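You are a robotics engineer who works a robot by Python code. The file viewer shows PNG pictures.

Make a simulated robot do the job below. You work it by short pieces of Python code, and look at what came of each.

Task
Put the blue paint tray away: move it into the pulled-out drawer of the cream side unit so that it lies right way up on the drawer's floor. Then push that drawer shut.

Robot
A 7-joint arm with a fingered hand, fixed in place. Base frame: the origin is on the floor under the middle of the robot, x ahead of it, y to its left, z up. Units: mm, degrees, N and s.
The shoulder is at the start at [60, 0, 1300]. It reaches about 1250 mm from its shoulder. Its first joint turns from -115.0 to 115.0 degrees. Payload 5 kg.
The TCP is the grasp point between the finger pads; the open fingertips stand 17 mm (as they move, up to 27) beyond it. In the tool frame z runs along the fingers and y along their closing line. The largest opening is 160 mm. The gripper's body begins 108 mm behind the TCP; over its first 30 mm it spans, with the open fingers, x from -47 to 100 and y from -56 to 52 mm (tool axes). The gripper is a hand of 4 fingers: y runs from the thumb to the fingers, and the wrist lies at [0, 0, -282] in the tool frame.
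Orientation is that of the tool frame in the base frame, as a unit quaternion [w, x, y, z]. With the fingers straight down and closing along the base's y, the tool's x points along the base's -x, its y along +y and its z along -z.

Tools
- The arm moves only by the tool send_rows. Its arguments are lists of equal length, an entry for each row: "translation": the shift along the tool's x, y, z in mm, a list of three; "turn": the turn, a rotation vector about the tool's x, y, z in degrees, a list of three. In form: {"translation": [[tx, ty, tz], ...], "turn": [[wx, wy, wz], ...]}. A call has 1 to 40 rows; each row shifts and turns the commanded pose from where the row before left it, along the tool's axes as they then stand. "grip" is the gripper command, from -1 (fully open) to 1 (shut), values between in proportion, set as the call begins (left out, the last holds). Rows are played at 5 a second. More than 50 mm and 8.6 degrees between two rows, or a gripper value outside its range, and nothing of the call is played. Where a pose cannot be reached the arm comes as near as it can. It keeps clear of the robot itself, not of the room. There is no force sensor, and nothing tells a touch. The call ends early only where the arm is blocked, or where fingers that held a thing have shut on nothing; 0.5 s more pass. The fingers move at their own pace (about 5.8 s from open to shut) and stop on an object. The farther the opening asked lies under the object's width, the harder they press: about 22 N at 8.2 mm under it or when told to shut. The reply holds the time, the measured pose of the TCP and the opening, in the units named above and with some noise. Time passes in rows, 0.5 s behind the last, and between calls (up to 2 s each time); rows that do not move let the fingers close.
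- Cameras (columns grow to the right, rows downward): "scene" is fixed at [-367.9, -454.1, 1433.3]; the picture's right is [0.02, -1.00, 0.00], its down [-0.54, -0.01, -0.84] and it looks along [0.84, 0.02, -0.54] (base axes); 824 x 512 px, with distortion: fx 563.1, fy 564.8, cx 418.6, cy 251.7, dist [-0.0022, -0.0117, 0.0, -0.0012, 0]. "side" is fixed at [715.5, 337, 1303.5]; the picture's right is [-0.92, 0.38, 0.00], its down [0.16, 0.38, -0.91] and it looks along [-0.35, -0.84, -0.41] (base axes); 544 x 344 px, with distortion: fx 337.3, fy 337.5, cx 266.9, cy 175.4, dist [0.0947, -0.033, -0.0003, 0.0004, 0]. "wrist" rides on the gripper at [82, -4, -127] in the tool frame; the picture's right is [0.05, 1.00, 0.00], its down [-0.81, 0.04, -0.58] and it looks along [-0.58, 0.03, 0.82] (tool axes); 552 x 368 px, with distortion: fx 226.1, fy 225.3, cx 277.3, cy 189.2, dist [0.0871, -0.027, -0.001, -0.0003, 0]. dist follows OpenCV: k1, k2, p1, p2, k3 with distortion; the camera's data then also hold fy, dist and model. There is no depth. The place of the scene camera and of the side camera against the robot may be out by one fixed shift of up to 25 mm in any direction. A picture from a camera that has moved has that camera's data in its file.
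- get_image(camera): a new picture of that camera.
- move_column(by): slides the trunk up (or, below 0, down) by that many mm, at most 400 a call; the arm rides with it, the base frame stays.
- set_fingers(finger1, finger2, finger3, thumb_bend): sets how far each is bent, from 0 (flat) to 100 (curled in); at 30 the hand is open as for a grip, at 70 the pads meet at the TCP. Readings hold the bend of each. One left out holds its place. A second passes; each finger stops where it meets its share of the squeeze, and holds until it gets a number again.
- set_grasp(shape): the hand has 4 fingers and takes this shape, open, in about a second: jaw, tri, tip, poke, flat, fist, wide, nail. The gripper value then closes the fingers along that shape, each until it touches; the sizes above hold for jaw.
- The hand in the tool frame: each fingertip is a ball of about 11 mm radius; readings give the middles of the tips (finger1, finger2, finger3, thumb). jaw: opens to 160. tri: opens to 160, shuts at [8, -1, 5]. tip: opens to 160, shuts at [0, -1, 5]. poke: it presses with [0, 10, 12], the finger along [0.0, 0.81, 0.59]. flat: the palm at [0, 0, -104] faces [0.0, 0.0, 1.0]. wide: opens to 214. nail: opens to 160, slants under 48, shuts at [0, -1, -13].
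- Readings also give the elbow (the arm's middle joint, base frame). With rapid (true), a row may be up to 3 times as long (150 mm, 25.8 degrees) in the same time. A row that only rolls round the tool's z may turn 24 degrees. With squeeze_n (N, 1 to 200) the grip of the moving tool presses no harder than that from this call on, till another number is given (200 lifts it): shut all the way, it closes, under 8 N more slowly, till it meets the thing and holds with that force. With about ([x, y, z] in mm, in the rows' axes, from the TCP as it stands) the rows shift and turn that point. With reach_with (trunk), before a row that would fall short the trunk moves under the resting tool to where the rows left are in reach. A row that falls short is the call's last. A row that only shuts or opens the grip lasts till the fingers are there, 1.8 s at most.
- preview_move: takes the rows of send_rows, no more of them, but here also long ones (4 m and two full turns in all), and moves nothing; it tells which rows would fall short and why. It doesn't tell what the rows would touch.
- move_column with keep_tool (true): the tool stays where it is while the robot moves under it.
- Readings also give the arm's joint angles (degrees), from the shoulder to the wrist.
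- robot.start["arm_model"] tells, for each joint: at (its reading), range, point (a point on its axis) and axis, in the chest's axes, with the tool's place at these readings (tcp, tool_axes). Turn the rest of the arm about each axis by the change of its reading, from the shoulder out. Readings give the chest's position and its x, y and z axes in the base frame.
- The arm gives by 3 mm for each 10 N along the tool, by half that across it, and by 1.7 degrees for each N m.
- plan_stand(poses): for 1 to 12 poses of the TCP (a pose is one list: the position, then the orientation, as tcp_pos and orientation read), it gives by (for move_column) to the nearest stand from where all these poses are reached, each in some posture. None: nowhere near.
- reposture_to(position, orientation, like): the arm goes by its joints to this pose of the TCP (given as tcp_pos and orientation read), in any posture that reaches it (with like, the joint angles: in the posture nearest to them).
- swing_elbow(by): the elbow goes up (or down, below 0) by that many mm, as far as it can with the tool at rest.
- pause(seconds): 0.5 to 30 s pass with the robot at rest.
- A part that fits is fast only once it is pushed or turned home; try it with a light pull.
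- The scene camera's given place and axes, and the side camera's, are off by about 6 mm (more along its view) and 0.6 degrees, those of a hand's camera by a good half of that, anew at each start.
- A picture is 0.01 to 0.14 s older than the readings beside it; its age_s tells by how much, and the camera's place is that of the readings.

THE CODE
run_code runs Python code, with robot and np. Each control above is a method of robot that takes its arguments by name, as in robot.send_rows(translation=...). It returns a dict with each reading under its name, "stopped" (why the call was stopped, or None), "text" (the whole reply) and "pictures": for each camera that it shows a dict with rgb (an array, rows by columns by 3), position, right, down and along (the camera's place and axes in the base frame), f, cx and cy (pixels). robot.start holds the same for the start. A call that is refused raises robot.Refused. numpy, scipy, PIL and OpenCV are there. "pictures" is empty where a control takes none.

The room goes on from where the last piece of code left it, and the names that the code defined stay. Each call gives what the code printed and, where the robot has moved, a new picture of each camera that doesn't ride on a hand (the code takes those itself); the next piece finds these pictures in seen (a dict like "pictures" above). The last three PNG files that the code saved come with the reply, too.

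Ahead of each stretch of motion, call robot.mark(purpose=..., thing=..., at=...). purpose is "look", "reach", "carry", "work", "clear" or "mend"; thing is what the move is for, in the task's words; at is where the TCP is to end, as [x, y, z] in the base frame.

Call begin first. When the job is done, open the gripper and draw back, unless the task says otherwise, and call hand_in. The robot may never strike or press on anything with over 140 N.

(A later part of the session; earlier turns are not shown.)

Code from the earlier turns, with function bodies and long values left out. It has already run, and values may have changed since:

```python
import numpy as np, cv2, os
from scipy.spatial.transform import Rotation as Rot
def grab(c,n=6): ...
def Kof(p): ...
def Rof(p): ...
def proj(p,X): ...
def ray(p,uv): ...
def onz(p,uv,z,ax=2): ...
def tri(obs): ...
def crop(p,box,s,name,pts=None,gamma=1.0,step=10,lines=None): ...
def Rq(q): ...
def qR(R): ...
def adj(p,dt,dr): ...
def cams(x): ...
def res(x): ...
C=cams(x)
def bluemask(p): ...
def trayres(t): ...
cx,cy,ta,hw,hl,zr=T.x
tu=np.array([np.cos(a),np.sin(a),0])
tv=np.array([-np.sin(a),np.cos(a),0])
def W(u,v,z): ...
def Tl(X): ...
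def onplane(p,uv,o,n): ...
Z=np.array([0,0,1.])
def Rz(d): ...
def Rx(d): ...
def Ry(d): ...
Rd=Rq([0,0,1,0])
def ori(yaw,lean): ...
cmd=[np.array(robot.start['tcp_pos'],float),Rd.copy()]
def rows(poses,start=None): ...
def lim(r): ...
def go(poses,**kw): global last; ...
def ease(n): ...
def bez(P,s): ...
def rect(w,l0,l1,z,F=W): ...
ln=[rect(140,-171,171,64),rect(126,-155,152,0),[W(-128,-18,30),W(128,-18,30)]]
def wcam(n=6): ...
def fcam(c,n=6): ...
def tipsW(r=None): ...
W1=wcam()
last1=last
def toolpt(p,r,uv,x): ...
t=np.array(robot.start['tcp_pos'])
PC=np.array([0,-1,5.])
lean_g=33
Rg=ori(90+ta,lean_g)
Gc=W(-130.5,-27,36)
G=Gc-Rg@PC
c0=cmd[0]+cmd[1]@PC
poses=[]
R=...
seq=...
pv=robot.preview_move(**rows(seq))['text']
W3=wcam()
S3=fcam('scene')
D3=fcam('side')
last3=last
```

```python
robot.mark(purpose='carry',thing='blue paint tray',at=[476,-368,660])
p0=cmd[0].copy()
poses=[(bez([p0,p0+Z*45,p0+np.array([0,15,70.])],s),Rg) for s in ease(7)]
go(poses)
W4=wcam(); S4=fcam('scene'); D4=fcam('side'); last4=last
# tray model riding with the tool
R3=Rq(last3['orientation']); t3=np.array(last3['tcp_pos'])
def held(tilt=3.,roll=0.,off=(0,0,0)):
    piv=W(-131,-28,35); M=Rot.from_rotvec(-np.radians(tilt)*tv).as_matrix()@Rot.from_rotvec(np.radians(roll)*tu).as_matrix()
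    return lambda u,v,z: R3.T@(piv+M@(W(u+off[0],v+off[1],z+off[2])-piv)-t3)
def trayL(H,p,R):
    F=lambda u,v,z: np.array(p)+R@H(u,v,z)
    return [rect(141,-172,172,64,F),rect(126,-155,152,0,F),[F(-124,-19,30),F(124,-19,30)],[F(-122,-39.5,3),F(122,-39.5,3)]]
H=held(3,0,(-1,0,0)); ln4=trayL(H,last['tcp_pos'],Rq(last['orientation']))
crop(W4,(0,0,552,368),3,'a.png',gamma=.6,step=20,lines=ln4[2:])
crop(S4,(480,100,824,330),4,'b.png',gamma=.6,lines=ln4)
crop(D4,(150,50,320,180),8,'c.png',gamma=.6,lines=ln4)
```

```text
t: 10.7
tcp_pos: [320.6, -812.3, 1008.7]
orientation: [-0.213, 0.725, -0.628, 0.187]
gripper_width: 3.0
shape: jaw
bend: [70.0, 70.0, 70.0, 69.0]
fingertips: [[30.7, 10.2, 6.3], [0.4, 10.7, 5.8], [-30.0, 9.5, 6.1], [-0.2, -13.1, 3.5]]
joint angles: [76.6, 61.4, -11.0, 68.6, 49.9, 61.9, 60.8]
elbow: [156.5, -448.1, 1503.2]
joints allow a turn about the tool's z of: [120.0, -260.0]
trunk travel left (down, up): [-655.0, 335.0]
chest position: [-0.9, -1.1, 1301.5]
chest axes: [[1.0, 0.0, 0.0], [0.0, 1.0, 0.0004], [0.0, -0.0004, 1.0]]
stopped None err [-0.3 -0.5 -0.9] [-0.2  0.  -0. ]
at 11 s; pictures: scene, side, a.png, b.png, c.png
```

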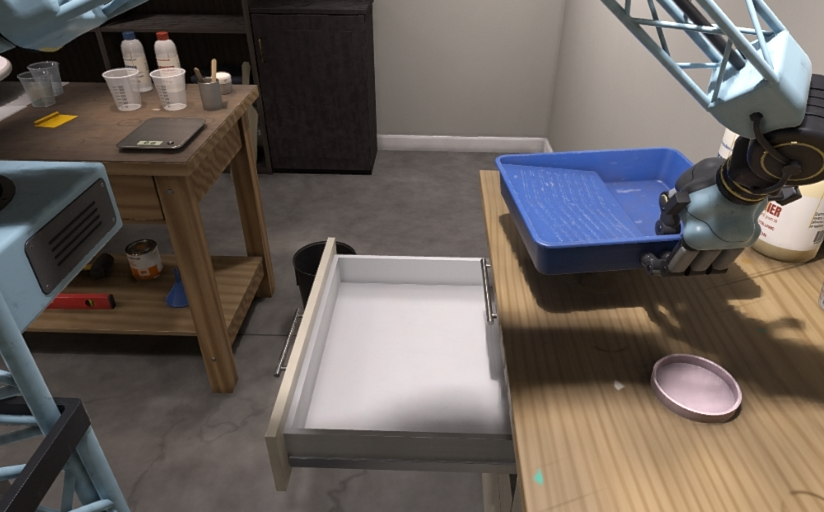

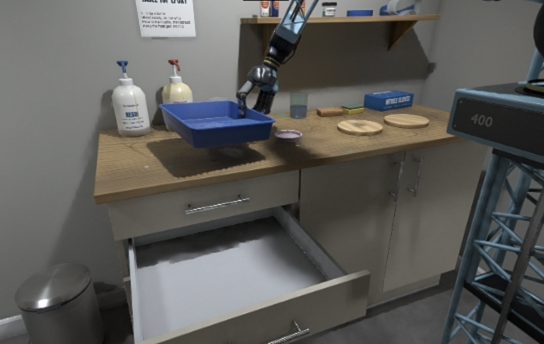

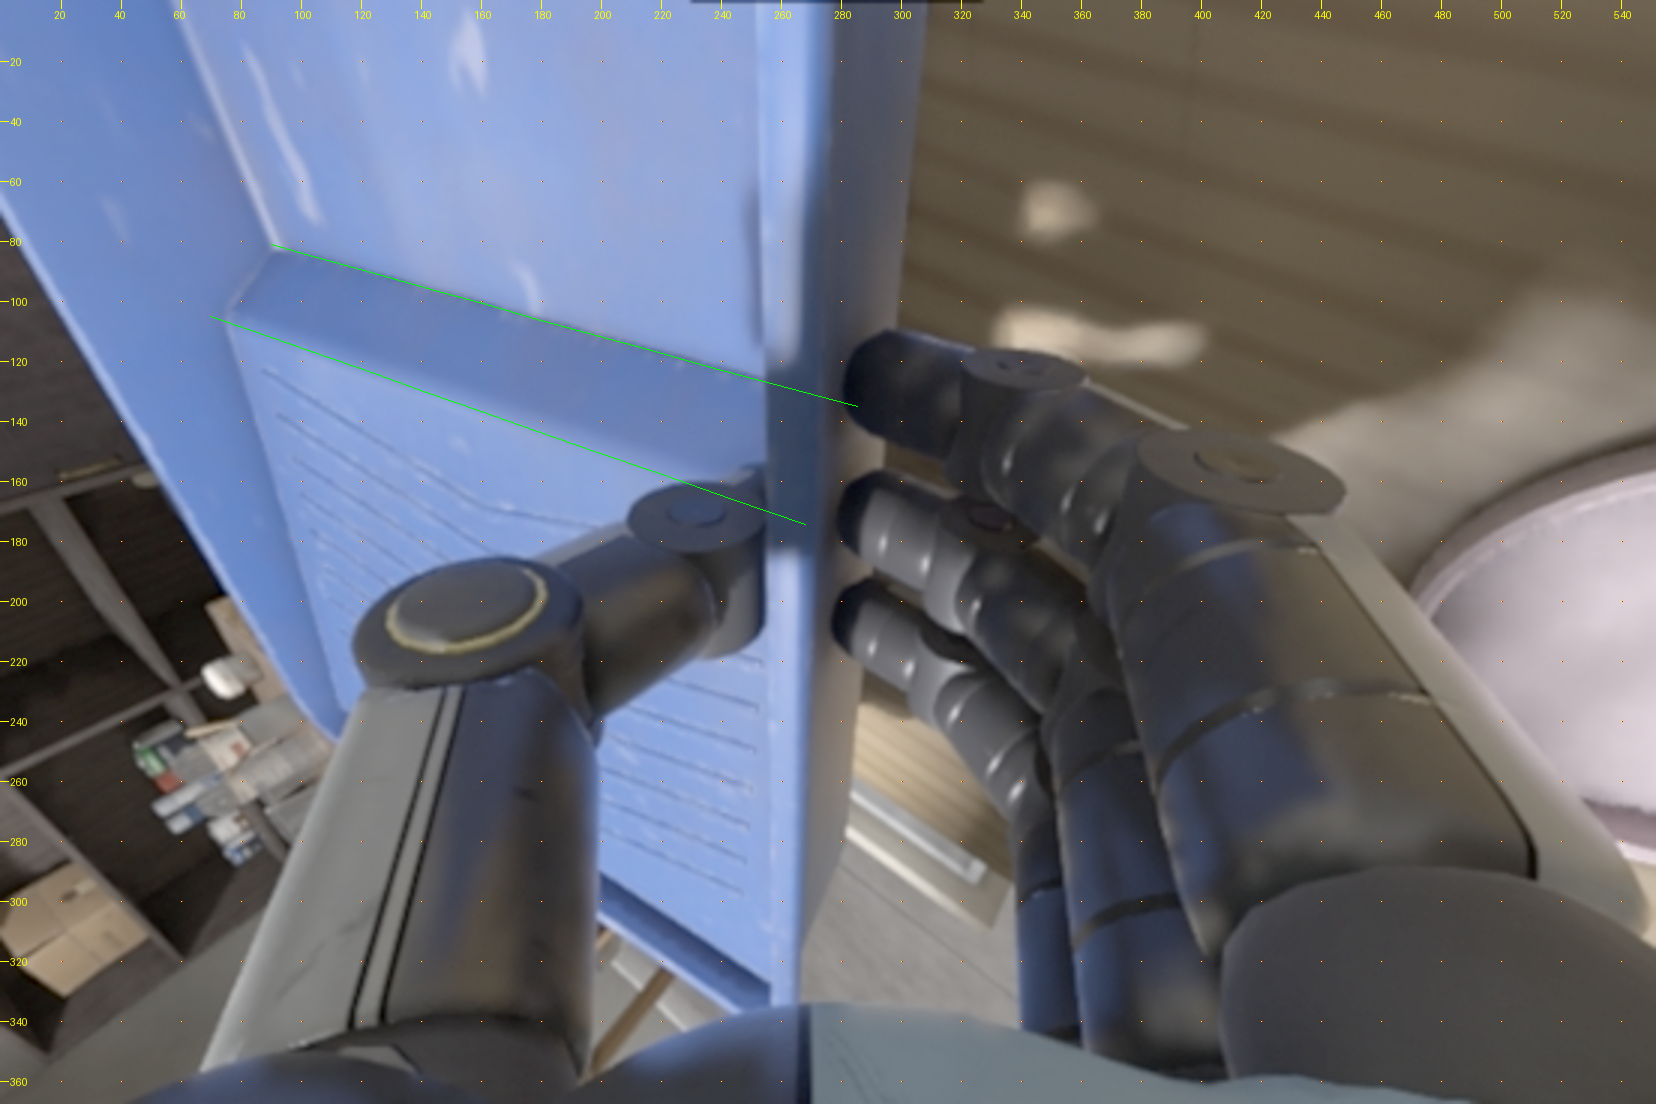

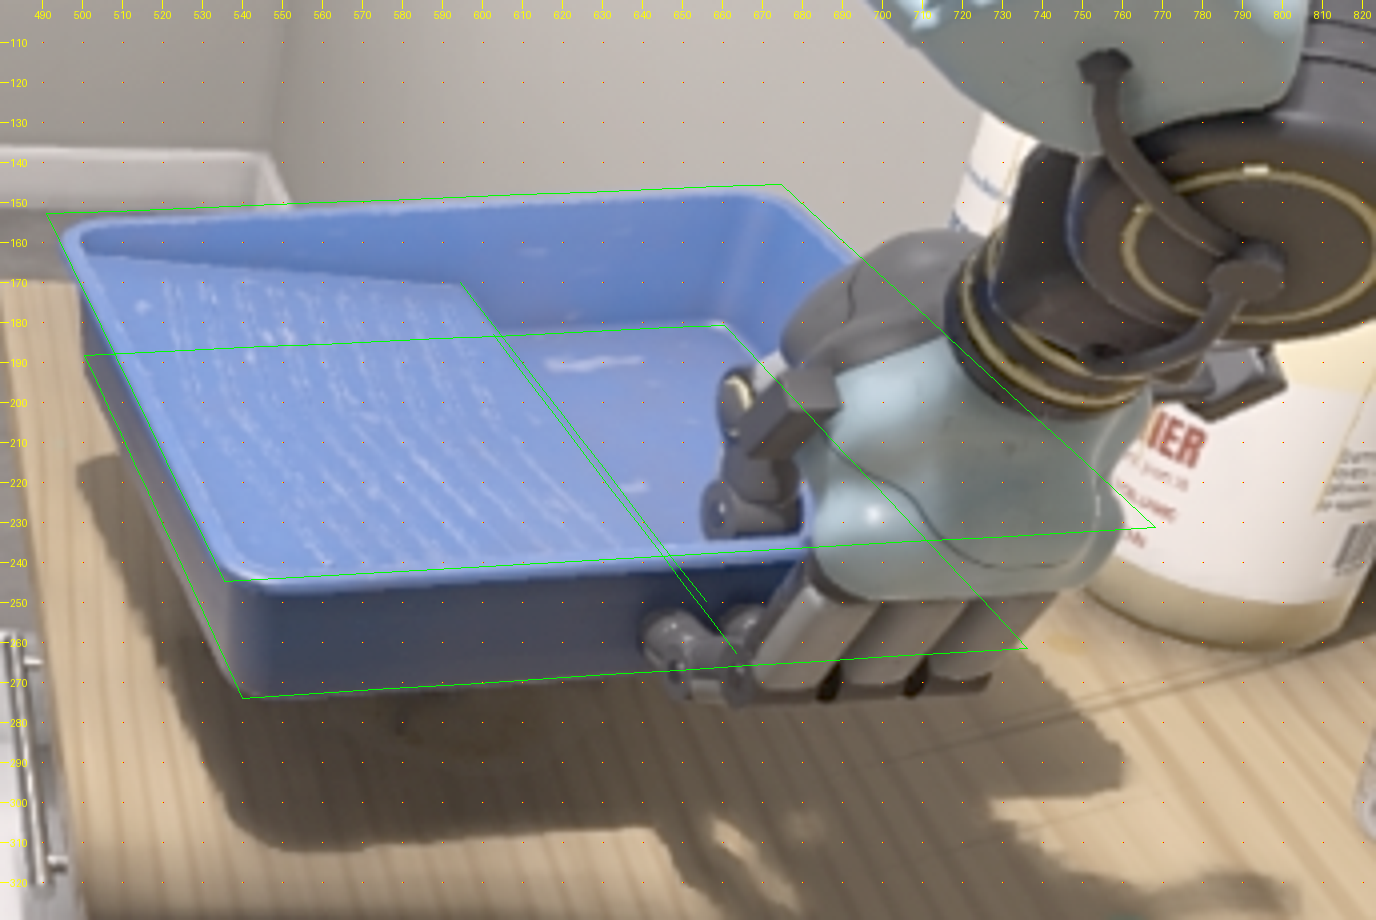

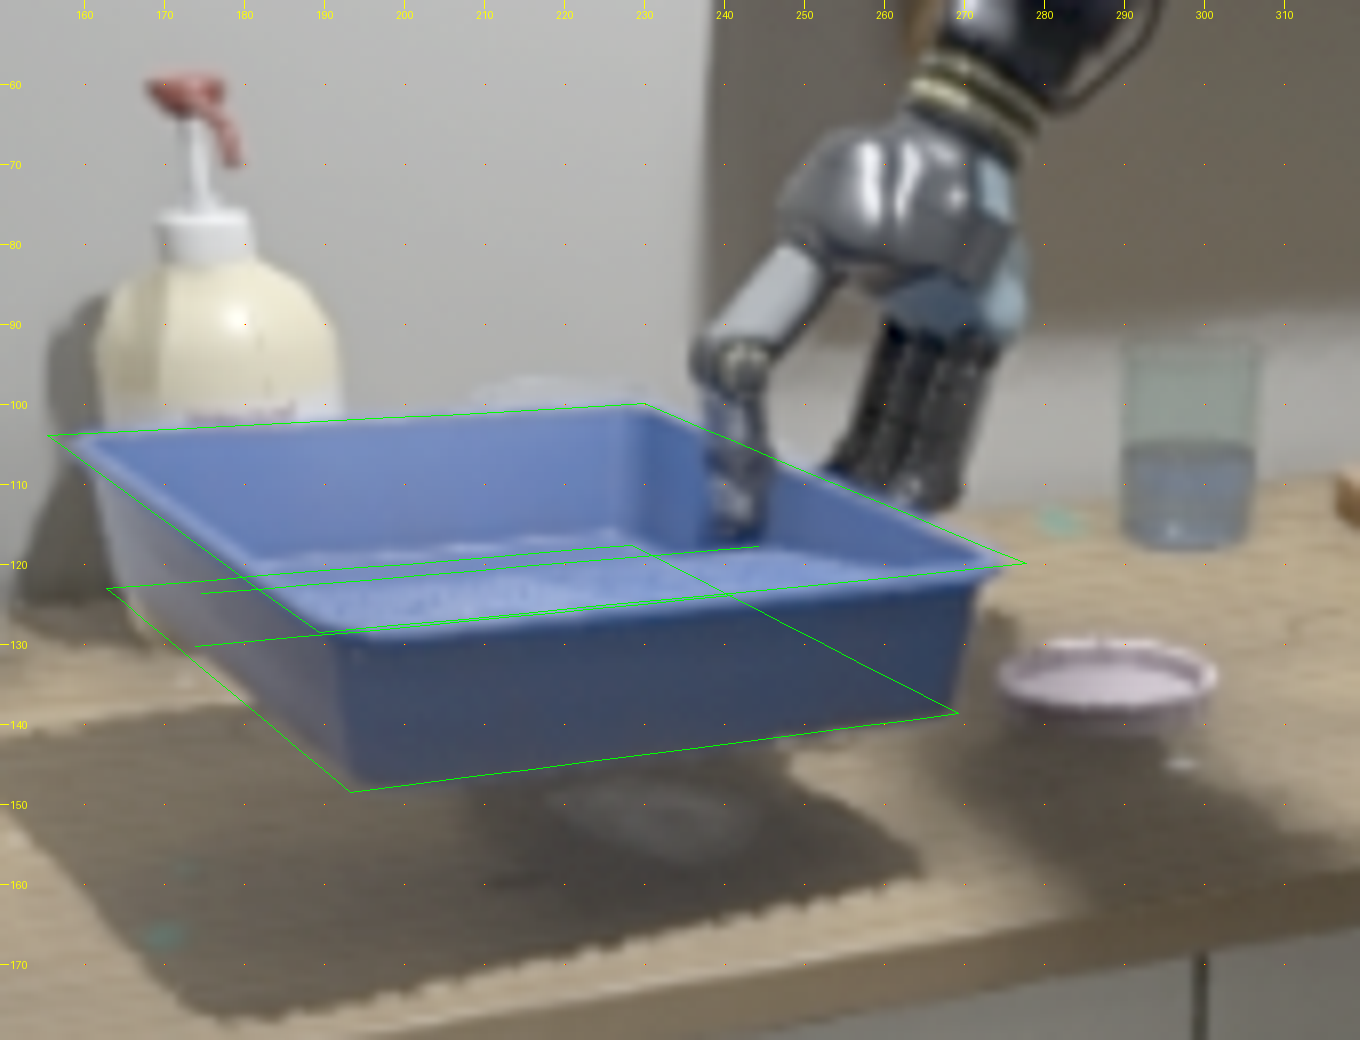

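```python
H=held(3.1,-0.4,(-1,0,-0.5))
def dens(Ls,n=25): return np.concatenate([np.linspace(L[i],L[i+1],n) for L in Ls for i in range(len(L)-1)])
def traypts(H):
    return dens([np.array(rect(142,-173,173,65,H)),np.array(rect(142,-173,173,60,H)),np.array(rect(132,-162,160,30,H)),np.array(rect(127,-156,153,0,H)),np.array(rect(60,-156,153,0,H))])
def handpts(op=0):
    d=op/2; P=[]
    def cap(a,b,r):
        for q in np.linspace(a,b,6): P.append([*q,r])
    for x_ in (-30,0,30):
        ch=[(x_,11+d,6),(x_,33+.95*d,-8),(x_,51+.62*d,-49),(x_,40,-105)]
        for a,b in zip(ch[:-1],ch[1:]): cap(a,b,12.5)
    ch=[(0,-13-d,4),(0,-27-.8*d,-16),(0,-52-.62*d,-50),(0,-38,-108)]
    for a,b in zip(ch[:-1],ch[1:]): cap(a,b,13)
    for x_ in (-38,0,38):
        for y_ in (-45,45): cap((x_,y_,-116),(x_,y_,-155),12)
    cap((0,0,-170),(0,0,-230),42); cap((0,0,-282),(0,0,-290),70); cap((85,-4,-130),(90,-4,-140),18)
    return np.array(P)
def boxes(dy=0):
    return {'counter':([-900,-1200,870],[821,-577,900]),'topfront':([203,-1200,722],[804,-613,870]),'handle1':([400,-614,793],[602,-572,807]),
    'panel':([203,-236+dy,584],[804,-217+dy,724]),'infront':([235,-248+dy,600],[771,-235+dy,694]),'sideN':([235,-740+dy,600],[247,-235+dy,694]),'sideF':([758,-740+dy,600],[771,-235+dy,694]),'floor':([235,-740+dy,600],[771,-235+dy,621]),'back':([235,-740+dy,600],[771,-724+dy,694]),
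    'handle2':([402,-217+dy,648],[604,-172+dy,661]),'bottles':([430,-1200,900],[780,-1040,1200])}
def bd(X,b):
    q=np.maximum(np.array(b[0])-X,X-np.array(b[1])); return np.linalg.norm(np.maximum(q,0),axis=1)+np.minimum(q.max(1),0)
def clear(p,R,TP=None,op=0,dy=0,thr=45):
    hp=handpts(op); X=p+hp[:,:3]@R.T; o={}
    for k,b in boxes(dy).items():
        d=(bd(X,b)-hp[:,3]).min()
        if d<thr: o['h-'+k]=round(float(d))
        if TP is not None:
            d=bd(p+TP@R.T,b).min()
            if d<thr: o['t-'+k]=round(float(d))
    return o
TP=traypts(H); Hc=H(0,0,32)
c0=cmd[0]+cmd[1]@Hc; print(c0)
N=30; carry=[]
sm=lambda t:(lambda t:t*t*(3-2*t))(np.clip(t,0,1))
for i,s in enumerate(ease(N)):
    t=(i+1)/N
    R=ori((90+ta)*(1-sm(t/0.72)),33-11*sm((t-.45)/.55))
    c=bez([c0,(470,-610,1030),(503,-380,1060),(503,-375,980),(503,-395,830)],s)
    carry.append((c-R@Hc,R)); print(i,carry[-1][0],clear(*carry[-1],TP))
print(lim(rows(carry)))
pA=carry[-1][0]; ins=[]
for s in ease(18):
    R=ori(0,22+8*sm((s-.55)/.45)); p=bez([pA,(pA[0],-266,770),(pA[0],-322,715),(pA[0],-356,695),(pA[0],-358,668)],s)
    ins.append((p,R)); print(p,clear(p,R,TP))
print(robot.preview_move(**rows(carry+ins[1::2]))['text'])
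```

```text
[ 449.8 -765.  1010.5]
0 [ 320.6 -808.4 1009.9] {}
1 [ 320.1 -798.5 1010.7] {}
2 [ 319.5 -782.3 1011.9] {}
3 [ 319.3 -760.3 1013.5] {}
4 [ 319.9 -732.8 1015.6] {}
5 [ 321.7 -700.4 1017.9] {}
6 [ 325.2 -663.6 1020.4] {}
7 [ 330.5 -623.4 1022.8] {}
8 [ 338.  -581.  1024.9] {}
9 [ 347.5 -537.5 1026.4] {}
10 [ 358.8 -494.3 1027. ] {}
11 [ 371.8 -452.5 1026.3] {}
12 [ 385.9 -413.5 1024.1] {}
13 [ 400.7 -378.1 1020.2] {}
14 [ 415.4 -347.  1014.8] {}
15 [ 429.5 -320.8 1007.7] {}
16 [ 442.4 -299.5  998.9] {}
17 [ 453.7 -283.   988.5] {}
18 [ 462.9 -270.9  976.5] {}
19 [ 469.5 -262.7  963.2] {}
20 [ 473.3 -257.9  949. ] {}
21 [ 474.4 -255.7  934.2] {}
22 [ 474.7 -255.2  919.3] {}
23 [ 474.9 -255.9  904.8] {'t-counter': 44}
24 [ 475.  -257.3  891.3] {'t-counter': 42}
25 [ 475.  -258.9  879.2] {'t-counter': 41}
26 [ 475.  -260.5  869. ] {'t-counter': 40}
27 [ 475.  -261.8  861.3] {'t-counter': 42}
28 [ 475.  -262.7  856.5] {'t-counter': 44}
29 [ 475.  -263.   854.8] {'t-counter': 45}
(np.float64(44.73029303394693), np.float64(6.807858946735651))
[ 475.  -263.1  851.8] {'t-handle1': 43}
[ 475.  -263.7  843.4] {'t-handle1': 38}
[ 475.  -265.5  830.6] {'t-handle1': 31}
[ 475.  -269.   814.9] {'t-handle1': 26}
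[ 475.  -274.6  797.3] {'t-handle1': 21}
[ 475.  -282.5  779. ] {'t-handle1': 27, 'h-panel': 39}
[ 475.  -292.4  761.2] {'t-topfront': 43, 't-handle1': 42, 'h-panel': 27}
[ 475.  -303.5  744.5] {'t-topfront': 32, 'h-panel': 23, 'h-infront': 38}
[ 475.  -315.1  729.5] {'t-topfront': 21, 'h-panel': 20, 'h-infront': 33, 't-floor': 35}
[ 475.  -326.1  716.5] {'t-topfront': 18, 'h-panel': 18, 'h-infront': 31, 't-floor': 22}
[ 475.  -336.   705.3] {'t-topfront': 20, 'h-panel': 22, 'h-infront': 29, 't-floor': 16}
[ 475.  -344.   695.9] {'t-topfront': 20, 'h-panel': 26, 'h-infront': 26, 't-floor': 15}
[ 475.  -350.   687.9] {'t-topfront': 19, 'h-panel': 28, 'h-infront': 25, 'h-floor': 44, 't-floor': 15}
[ 475.  -354.   681.3] {'t-topfront': 19, 'h-panel': 28, 'h-infront': 26, 'h-floor': 37, 't-floor': 15}
[ 475.  -356.4  675.8] {'t-topfront': 20, 'h-panel': 27, 'h-infront': 25, 'h-floor': 32, 't-floor': 14}
[ 475.  -357.5  671.7] {'t-topfront': 22, 'h-panel': 24, 'h-infront': 25, 'h-floor': 27, 't-floor': 11}
[ 475.  -357.9  669. ] {'t-topfront': 24, 'h-panel': 22, 'h-infront': 24, 'h-floor': 25, 't-floor': 8}
[ 475. -358.  668.] {'t-topfront': 25, 'h-panel': 21, 'h-infront': 24, 'h-floor': 24, 't-floor': 7}
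every row is in reach
fingertips at the last pose, as now bent (base frame): [[445.0, -353.0, 657.0], [475.0, -353.0, 657.0], [505.0, -353.0, 657.0], [475.0, -372.0, 671.0]]
at 11 s; pictures: scene, side
```

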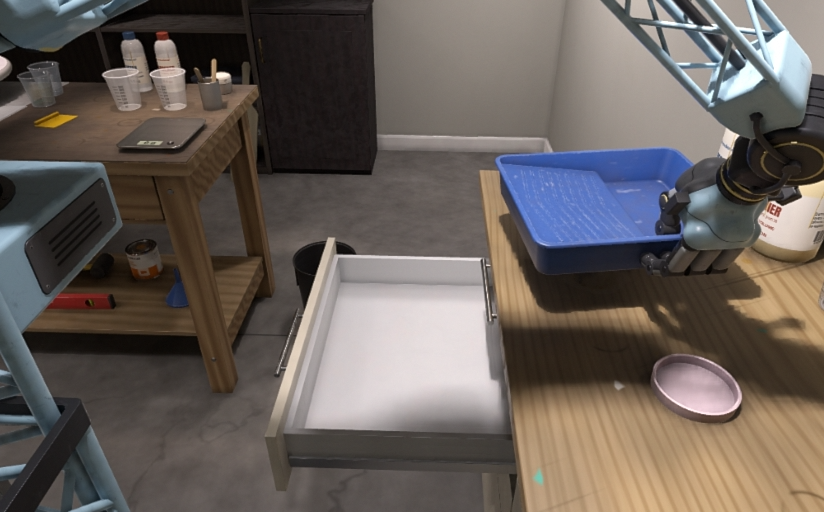

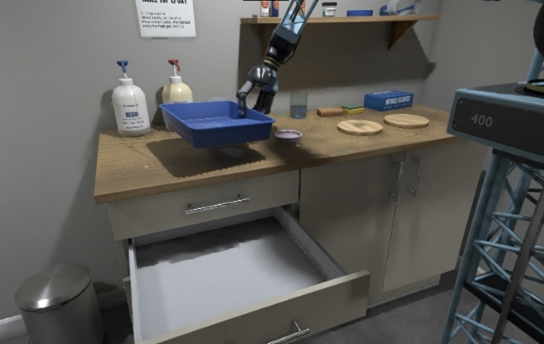

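```python
robot.mark(purpose='carry',thing='blue paint tray',at=[475,-358,660])
go(carry)
W5=wcam(); S5=fcam('scene'); D5=fcam('side'); last5=last
ln5=trayL(H,last['tcp_pos'],Rq(last['orientation']))
dl=[[(247,-248,693.5),(758.7,-248,693.5),(758.7,-600,693.5)],[(247,-248,693.5),(247,-600,693.5)],[(247,-248,621),(758.7,-248,621),(758.7,-728,621),(247,-728,621),(247,-248,621)],[(401,-579,800),(601,-579,800)]]
crop(W5,(0,0,552,368),3,'a.png',gamma=.7,step=20,lines=ln5[2:]+[[(450,-248,693.5),(758.7,-248,693.5)],[(450,-235.5,723.5),(803,-235.5,723.5),(803,-217.5,723.5),(450,-217.5,723.5)],[(403,-179,654),(603,-179,654)]])
crop(S5,(230,130,560,450),4,'b.png',gamma=.8,lines=ln5[:2]+dl)
crop(D5,(100,120,380,344),5,'c.png',gamma=.7,lines=ln5[:2]+dl)
```

```text
t: 18.7
tcp_pos: [475.5, -263.5, 854.8]
orientation: [0.0, 0.001, 0.982, -0.191]
gripper_width: 2.9
shape: jaw
bend: [70.0, 70.0, 70.0, 69.0]
fingertips: [[29.8, 9.2, 6.6], [0.4, 10.7, 5.8], [-30.0, 9.5, 6.1], [-0.2, -13.1, 3.5]]
joint angles: [-10.6, 59.4, -33.3, 130.6, 142.0, 10.3, 120.7]
elbow: [504.9, 59.5, 1522.4]
joints allow a turn about the tool's z of: [70.0, -270.0]
trunk travel left (down, up): [-655.0, 335.0]
chest position: [-0.8, -0.2, 1301.4]
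chest axes: [[1.0, 0.0, -0.0001], [0.0, 1.0, -0.0003], [0.0001, 0.0003, 1.0]]
stopped None err [ 0.5 -0.5  0. ] [-0.  -0.  -0.1]
at 19 s; pictures: scene, side, a.png, b.png, c.png
```

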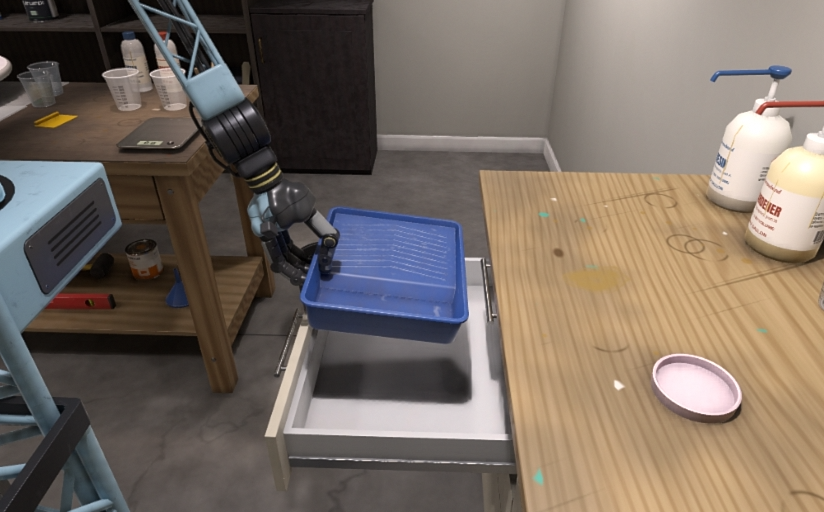

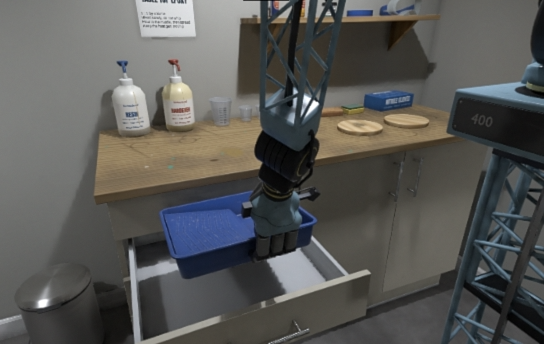

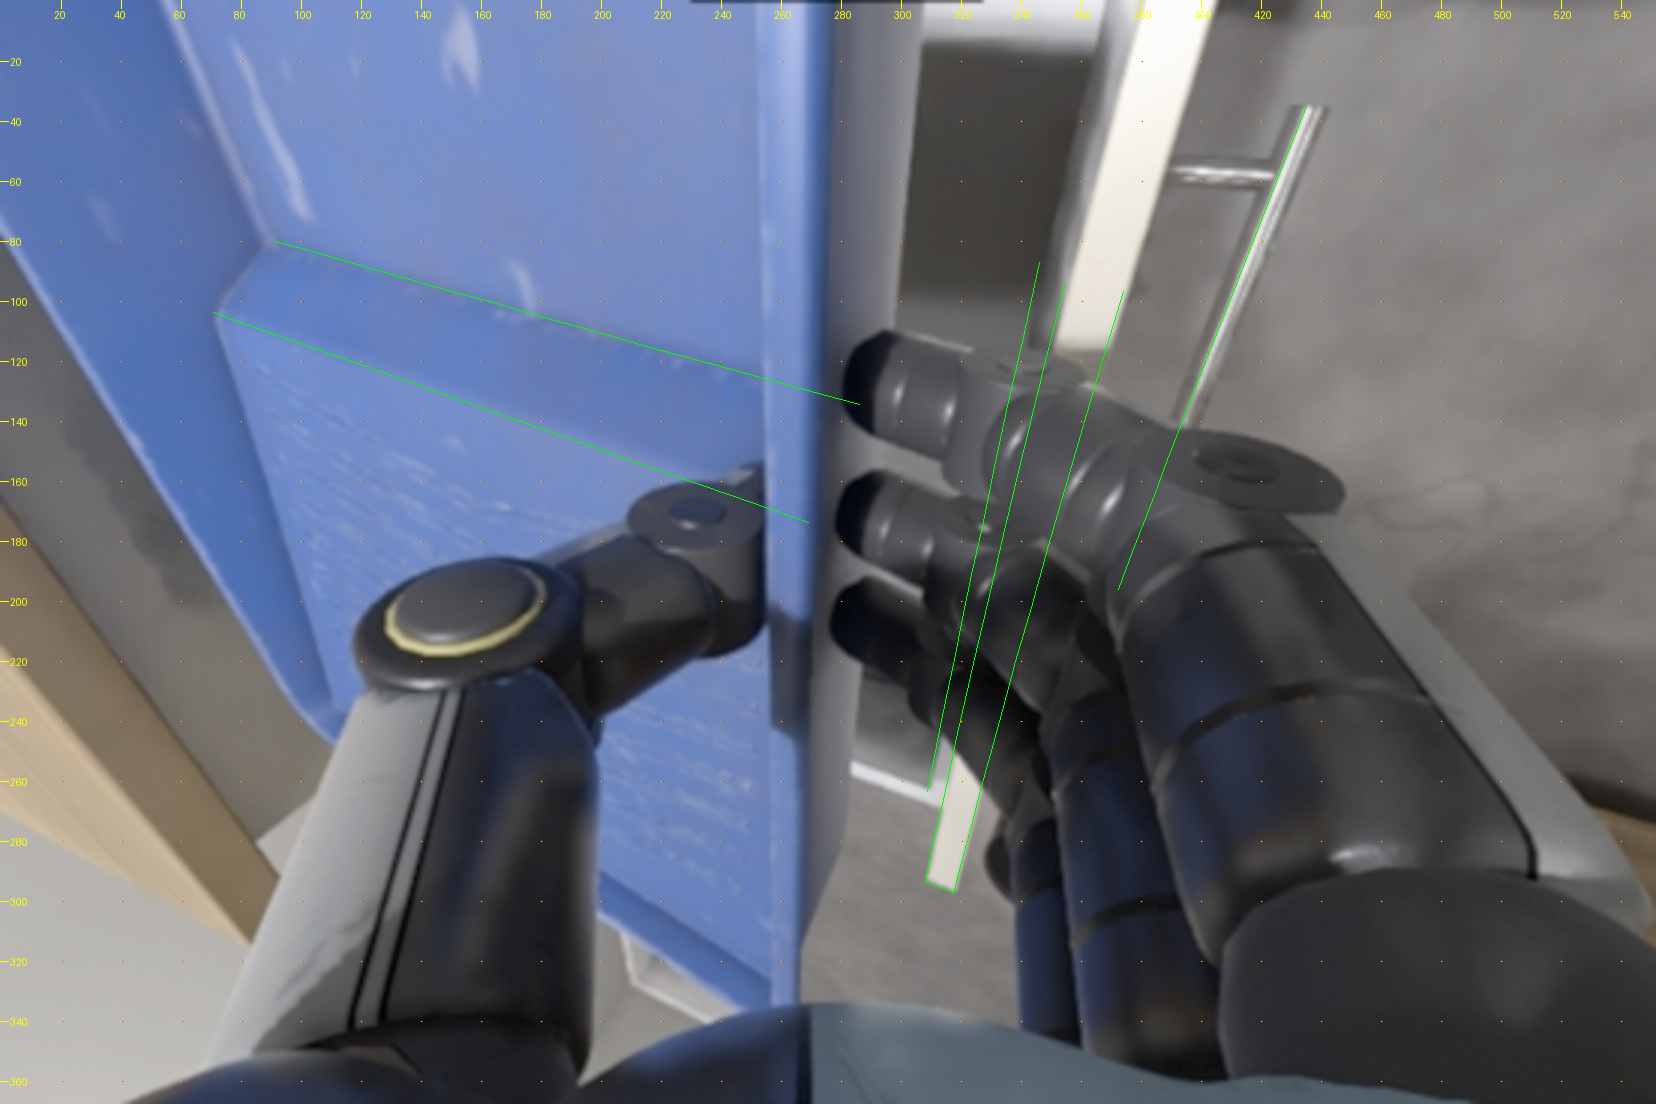

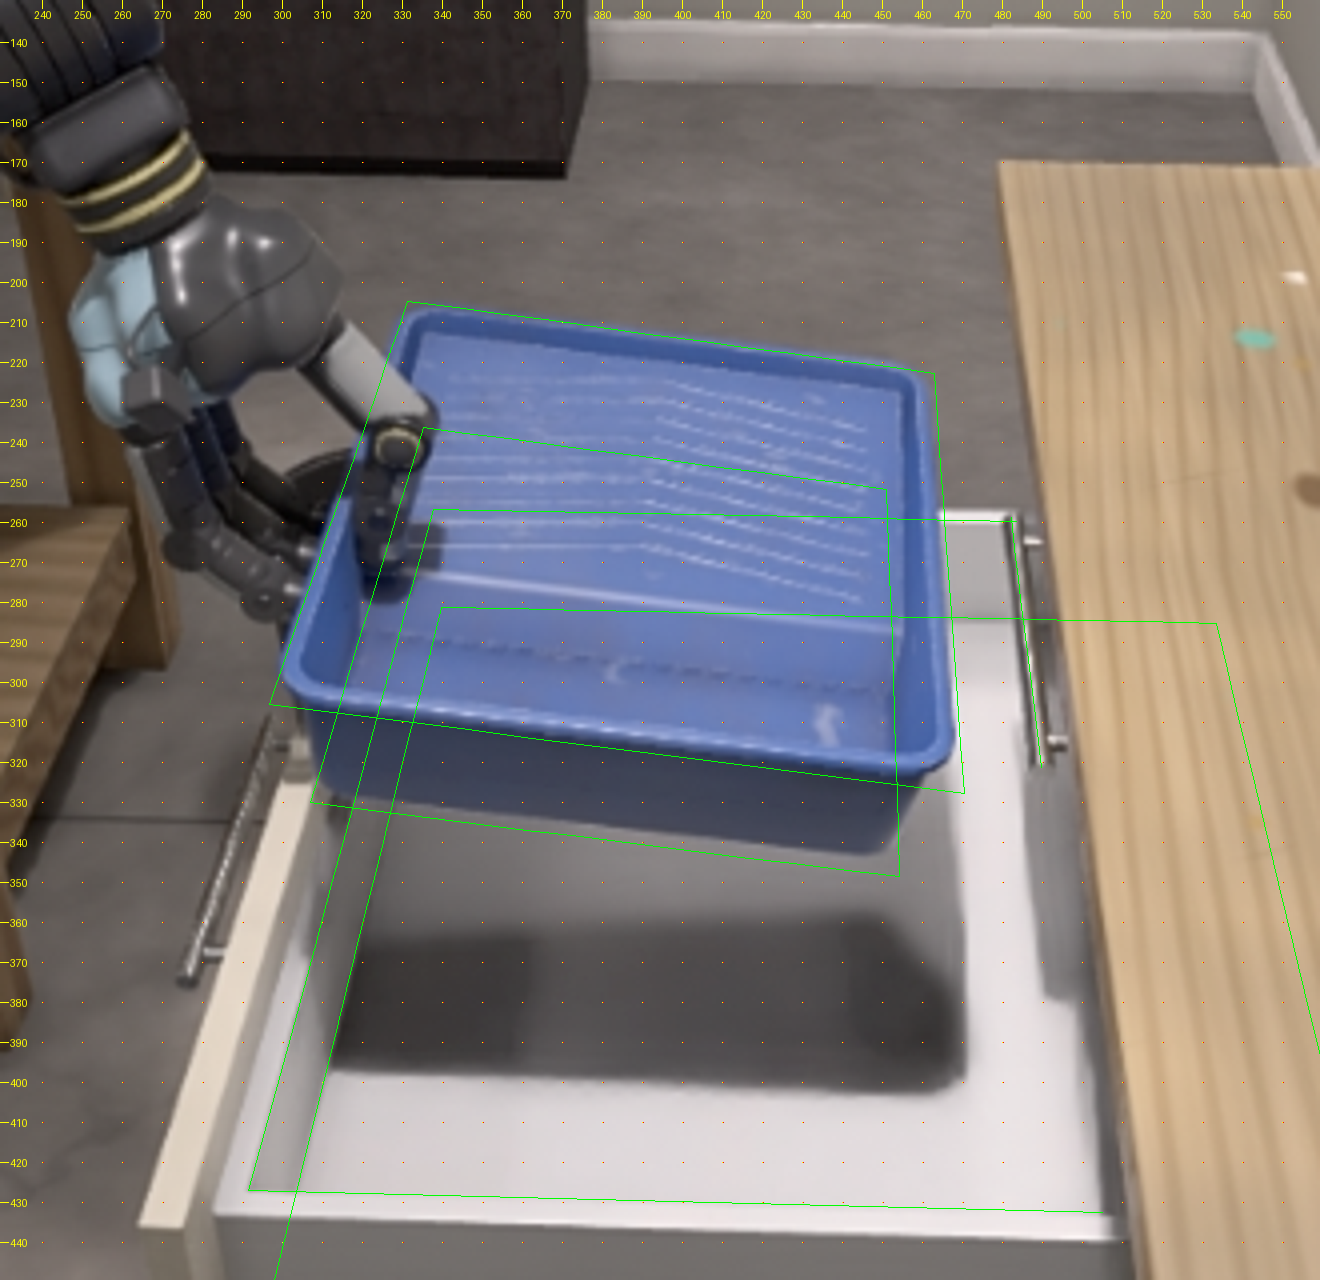

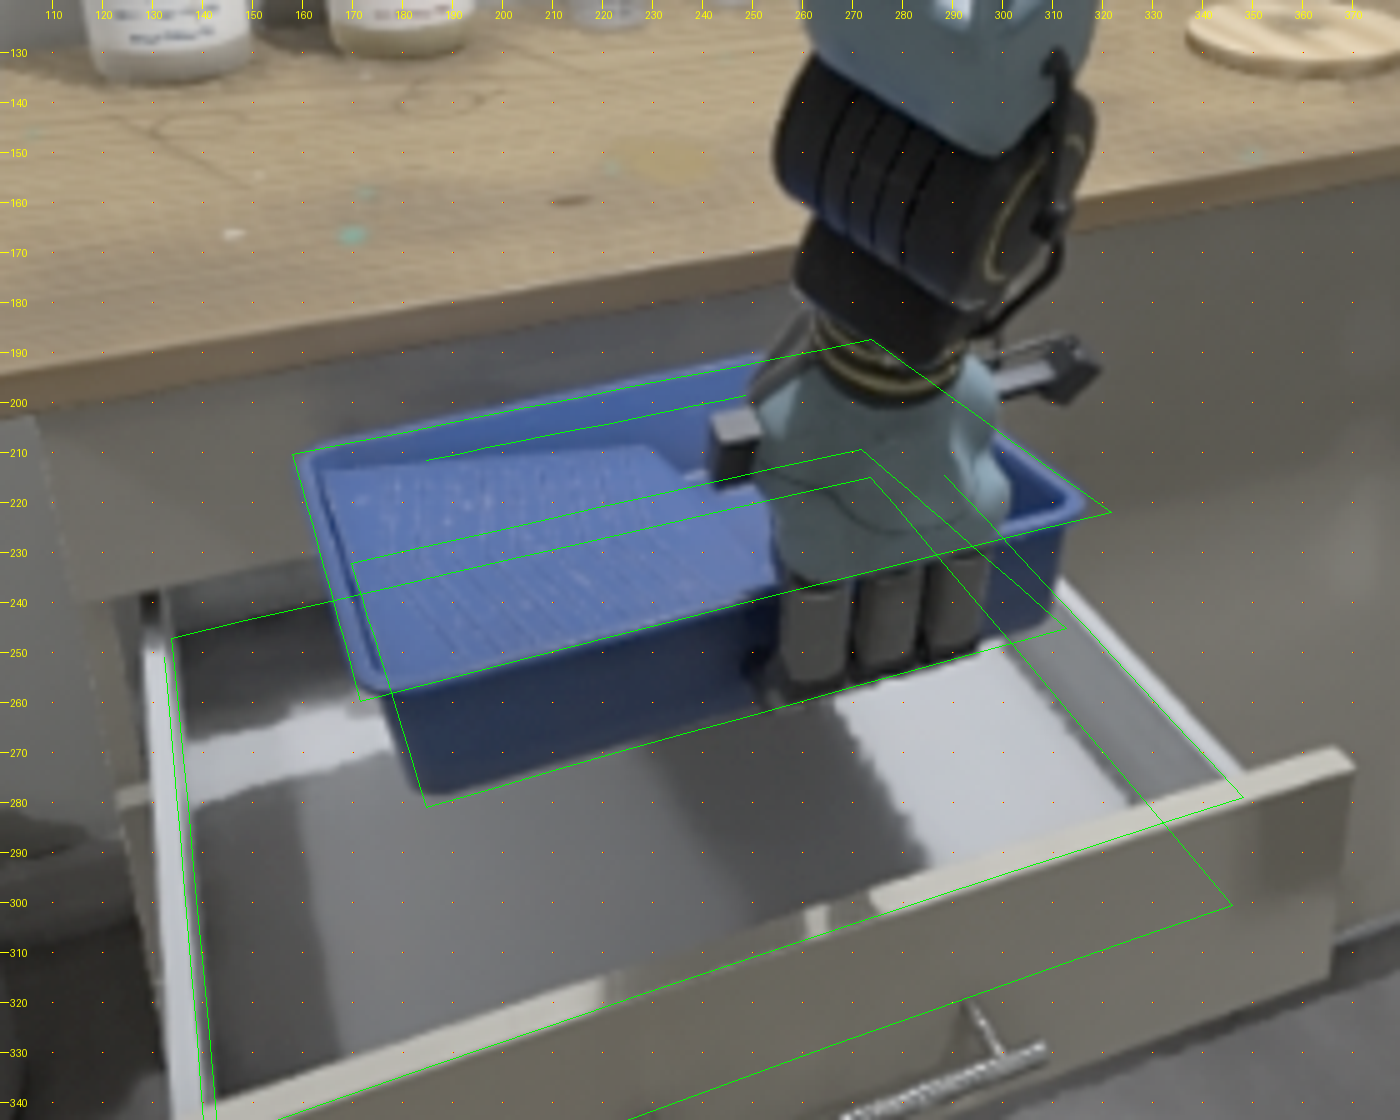

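```python
H=held(4.1,-0.2,(-1,1,0)); TP=traypts(H)
print('side bottom',onz(C['scene'],(290,466),235,0),'floor front edge',onz(C['scene'],(306,420),-248,1),onz(C['scene'],(322,352),-248,1),'far',onz(C['scene'],(440,284),758.7,0))
pA=cmd[0].copy(); ins=[]
for s in ease(20):
    R=ori(0,22-1*sm(s/.4)+8*sm((s-.52)/.45)); p=bez([pA,(pA[0],-264,772),(pA[0],-324,712),(pA[0],-356,697),(pA[0],-357,661)],s)
    ins.append((p,R)); print(p,clear(p,R,TP,thr=30))
pv=robot.preview_move(**rows(ins))['text']; print(pv)
if pv.startswith('every row'):
    robot.mark(purpose='carry',thing='blue paint tray',at=ins[-1][0].tolist())
    go(ins)
    W6=wcam(); S6=fcam('scene'); D6=fcam('side'); last6=last
    ln6=trayL(H,last['tcp_pos'],Rq(last['orientation']))
    crop(W6,(0,0,552,368),3,'a.png',gamma=.6,step=20,lines=ln6[2:])
    crop(S6,(250,220,550,450),5,'b.png',gamma=.7,lines=ln6[:2])
    crop(D6,(100,160,380,344),5,'c.png',gamma=.6,lines=ln6[:2])
```

```text
side bottom [ 235.  -237.7  608.3] floor front edge [ 327.4 -248.   617.2] [ 502.  -248.   623.6] far [ 758.7 -496.9  619.2]
[ 475.  -263.   852.4] {}
[ 475.  -263.4  845.6] {}
[ 475.  -264.5  835.2] {}
[ 475.  -266.8  821.9] {'t-handle1': 29}
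[ 475.  -271.   806.7] {'t-handle1': 24}
[ 475.  -277.   790.3] {'t-handle1': 21}
[ 475.  -285.   773.8] {}
[ 475.  -294.4  757.7] {'h-panel': 26}
[ 475.  -304.7  742.6] {'h-panel': 23}
[ 475.  -315.2  729. ] {'t-topfront': 21, 'h-panel': 21}
[ 475.  -325.3  716.9] {'t-topfront': 17, 'h-panel': 19, 't-floor': 24}
[ 475.  -334.4  706.2] {'t-topfront': 18, 'h-panel': 21, 'h-infront': 29, 't-floor': 19}
[ 475.  -341.9  696.9] {'t-topfront': 19, 'h-panel': 25, 'h-infront': 26, 't-floor': 18}
[ 475.  -347.8  688.7] {'t-topfront': 18, 'h-panel': 27, 'h-infront': 24, 't-floor': 17}
[ 475.  -351.9  681.4] {'t-topfront': 19, 'h-panel': 27, 'h-infront': 24, 't-floor': 17}
[ 475.  -354.6  674.9] {'t-topfront': 21, 'h-panel': 27, 'h-infront': 24, 't-floor': 14}
[ 475.  -356.1  669.3] {'t-topfront': 25, 'h-panel': 23, 'h-infront': 24, 'h-floor': 25, 't-floor': 10}
[ 475.  -356.7  664.9] {'t-topfront': 28, 'h-panel': 20, 'h-infront': 23, 'h-floor': 21, 't-floor': 5}
[ 475. -357.  662.] {'h-panel': 19, 'h-infront': 22, 'h-floor': 18, 't-floor': 2}
[ 475. -357.  661.] {'h-panel': 18, 'h-infront': 22, 'h-floor': 17, 't-floor': 1}
every row is in reach
fingertips at the last pose, as now bent (base frame): [[445.0, -353.0, 651.0], [475.0, -352.0, 650.0], [505.0, -352.0, 650.0], [475.0, -371.0, 664.0]]
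t: 23.2
tcp_pos: [476.3, -357.8, 659.1]
orientation: [-0.001, 0.0, 0.968, -0.249]
gripper_width: 3.5
shape: jaw
bend: [71.0, 71.0, 71.0, 69.0]
fingertips: [[29.8, 9.2, 6.6], [0.6, 8.6, 4.5], [-29.7, 9.3, 5.1], [0.6, -14.1, 4.1]]
joint angles: [-13.4, 93.1, -39.7, 111.1, 145.2, 20.7, 135.4]
elbow: [548.7, 89.8, 1243.3]
joints allow a turn about the tool's z of: [60.0, -60.0]
trunk travel left (down, up): [-655.0, 335.0]
chest position: [1.0, -0.7, 1301.9]
chest axes: [[1.0, 0.0, -0.0002], [0.0, 1.0, 0.0001], [0.0002, -0.0001, 1.0]]
stopped None err [ 1.3 -0.8 -1.9] [ 0.1  0.1 -0. ]
at 23 s; pictures: scene, side, a.png, b.png, c.png
```

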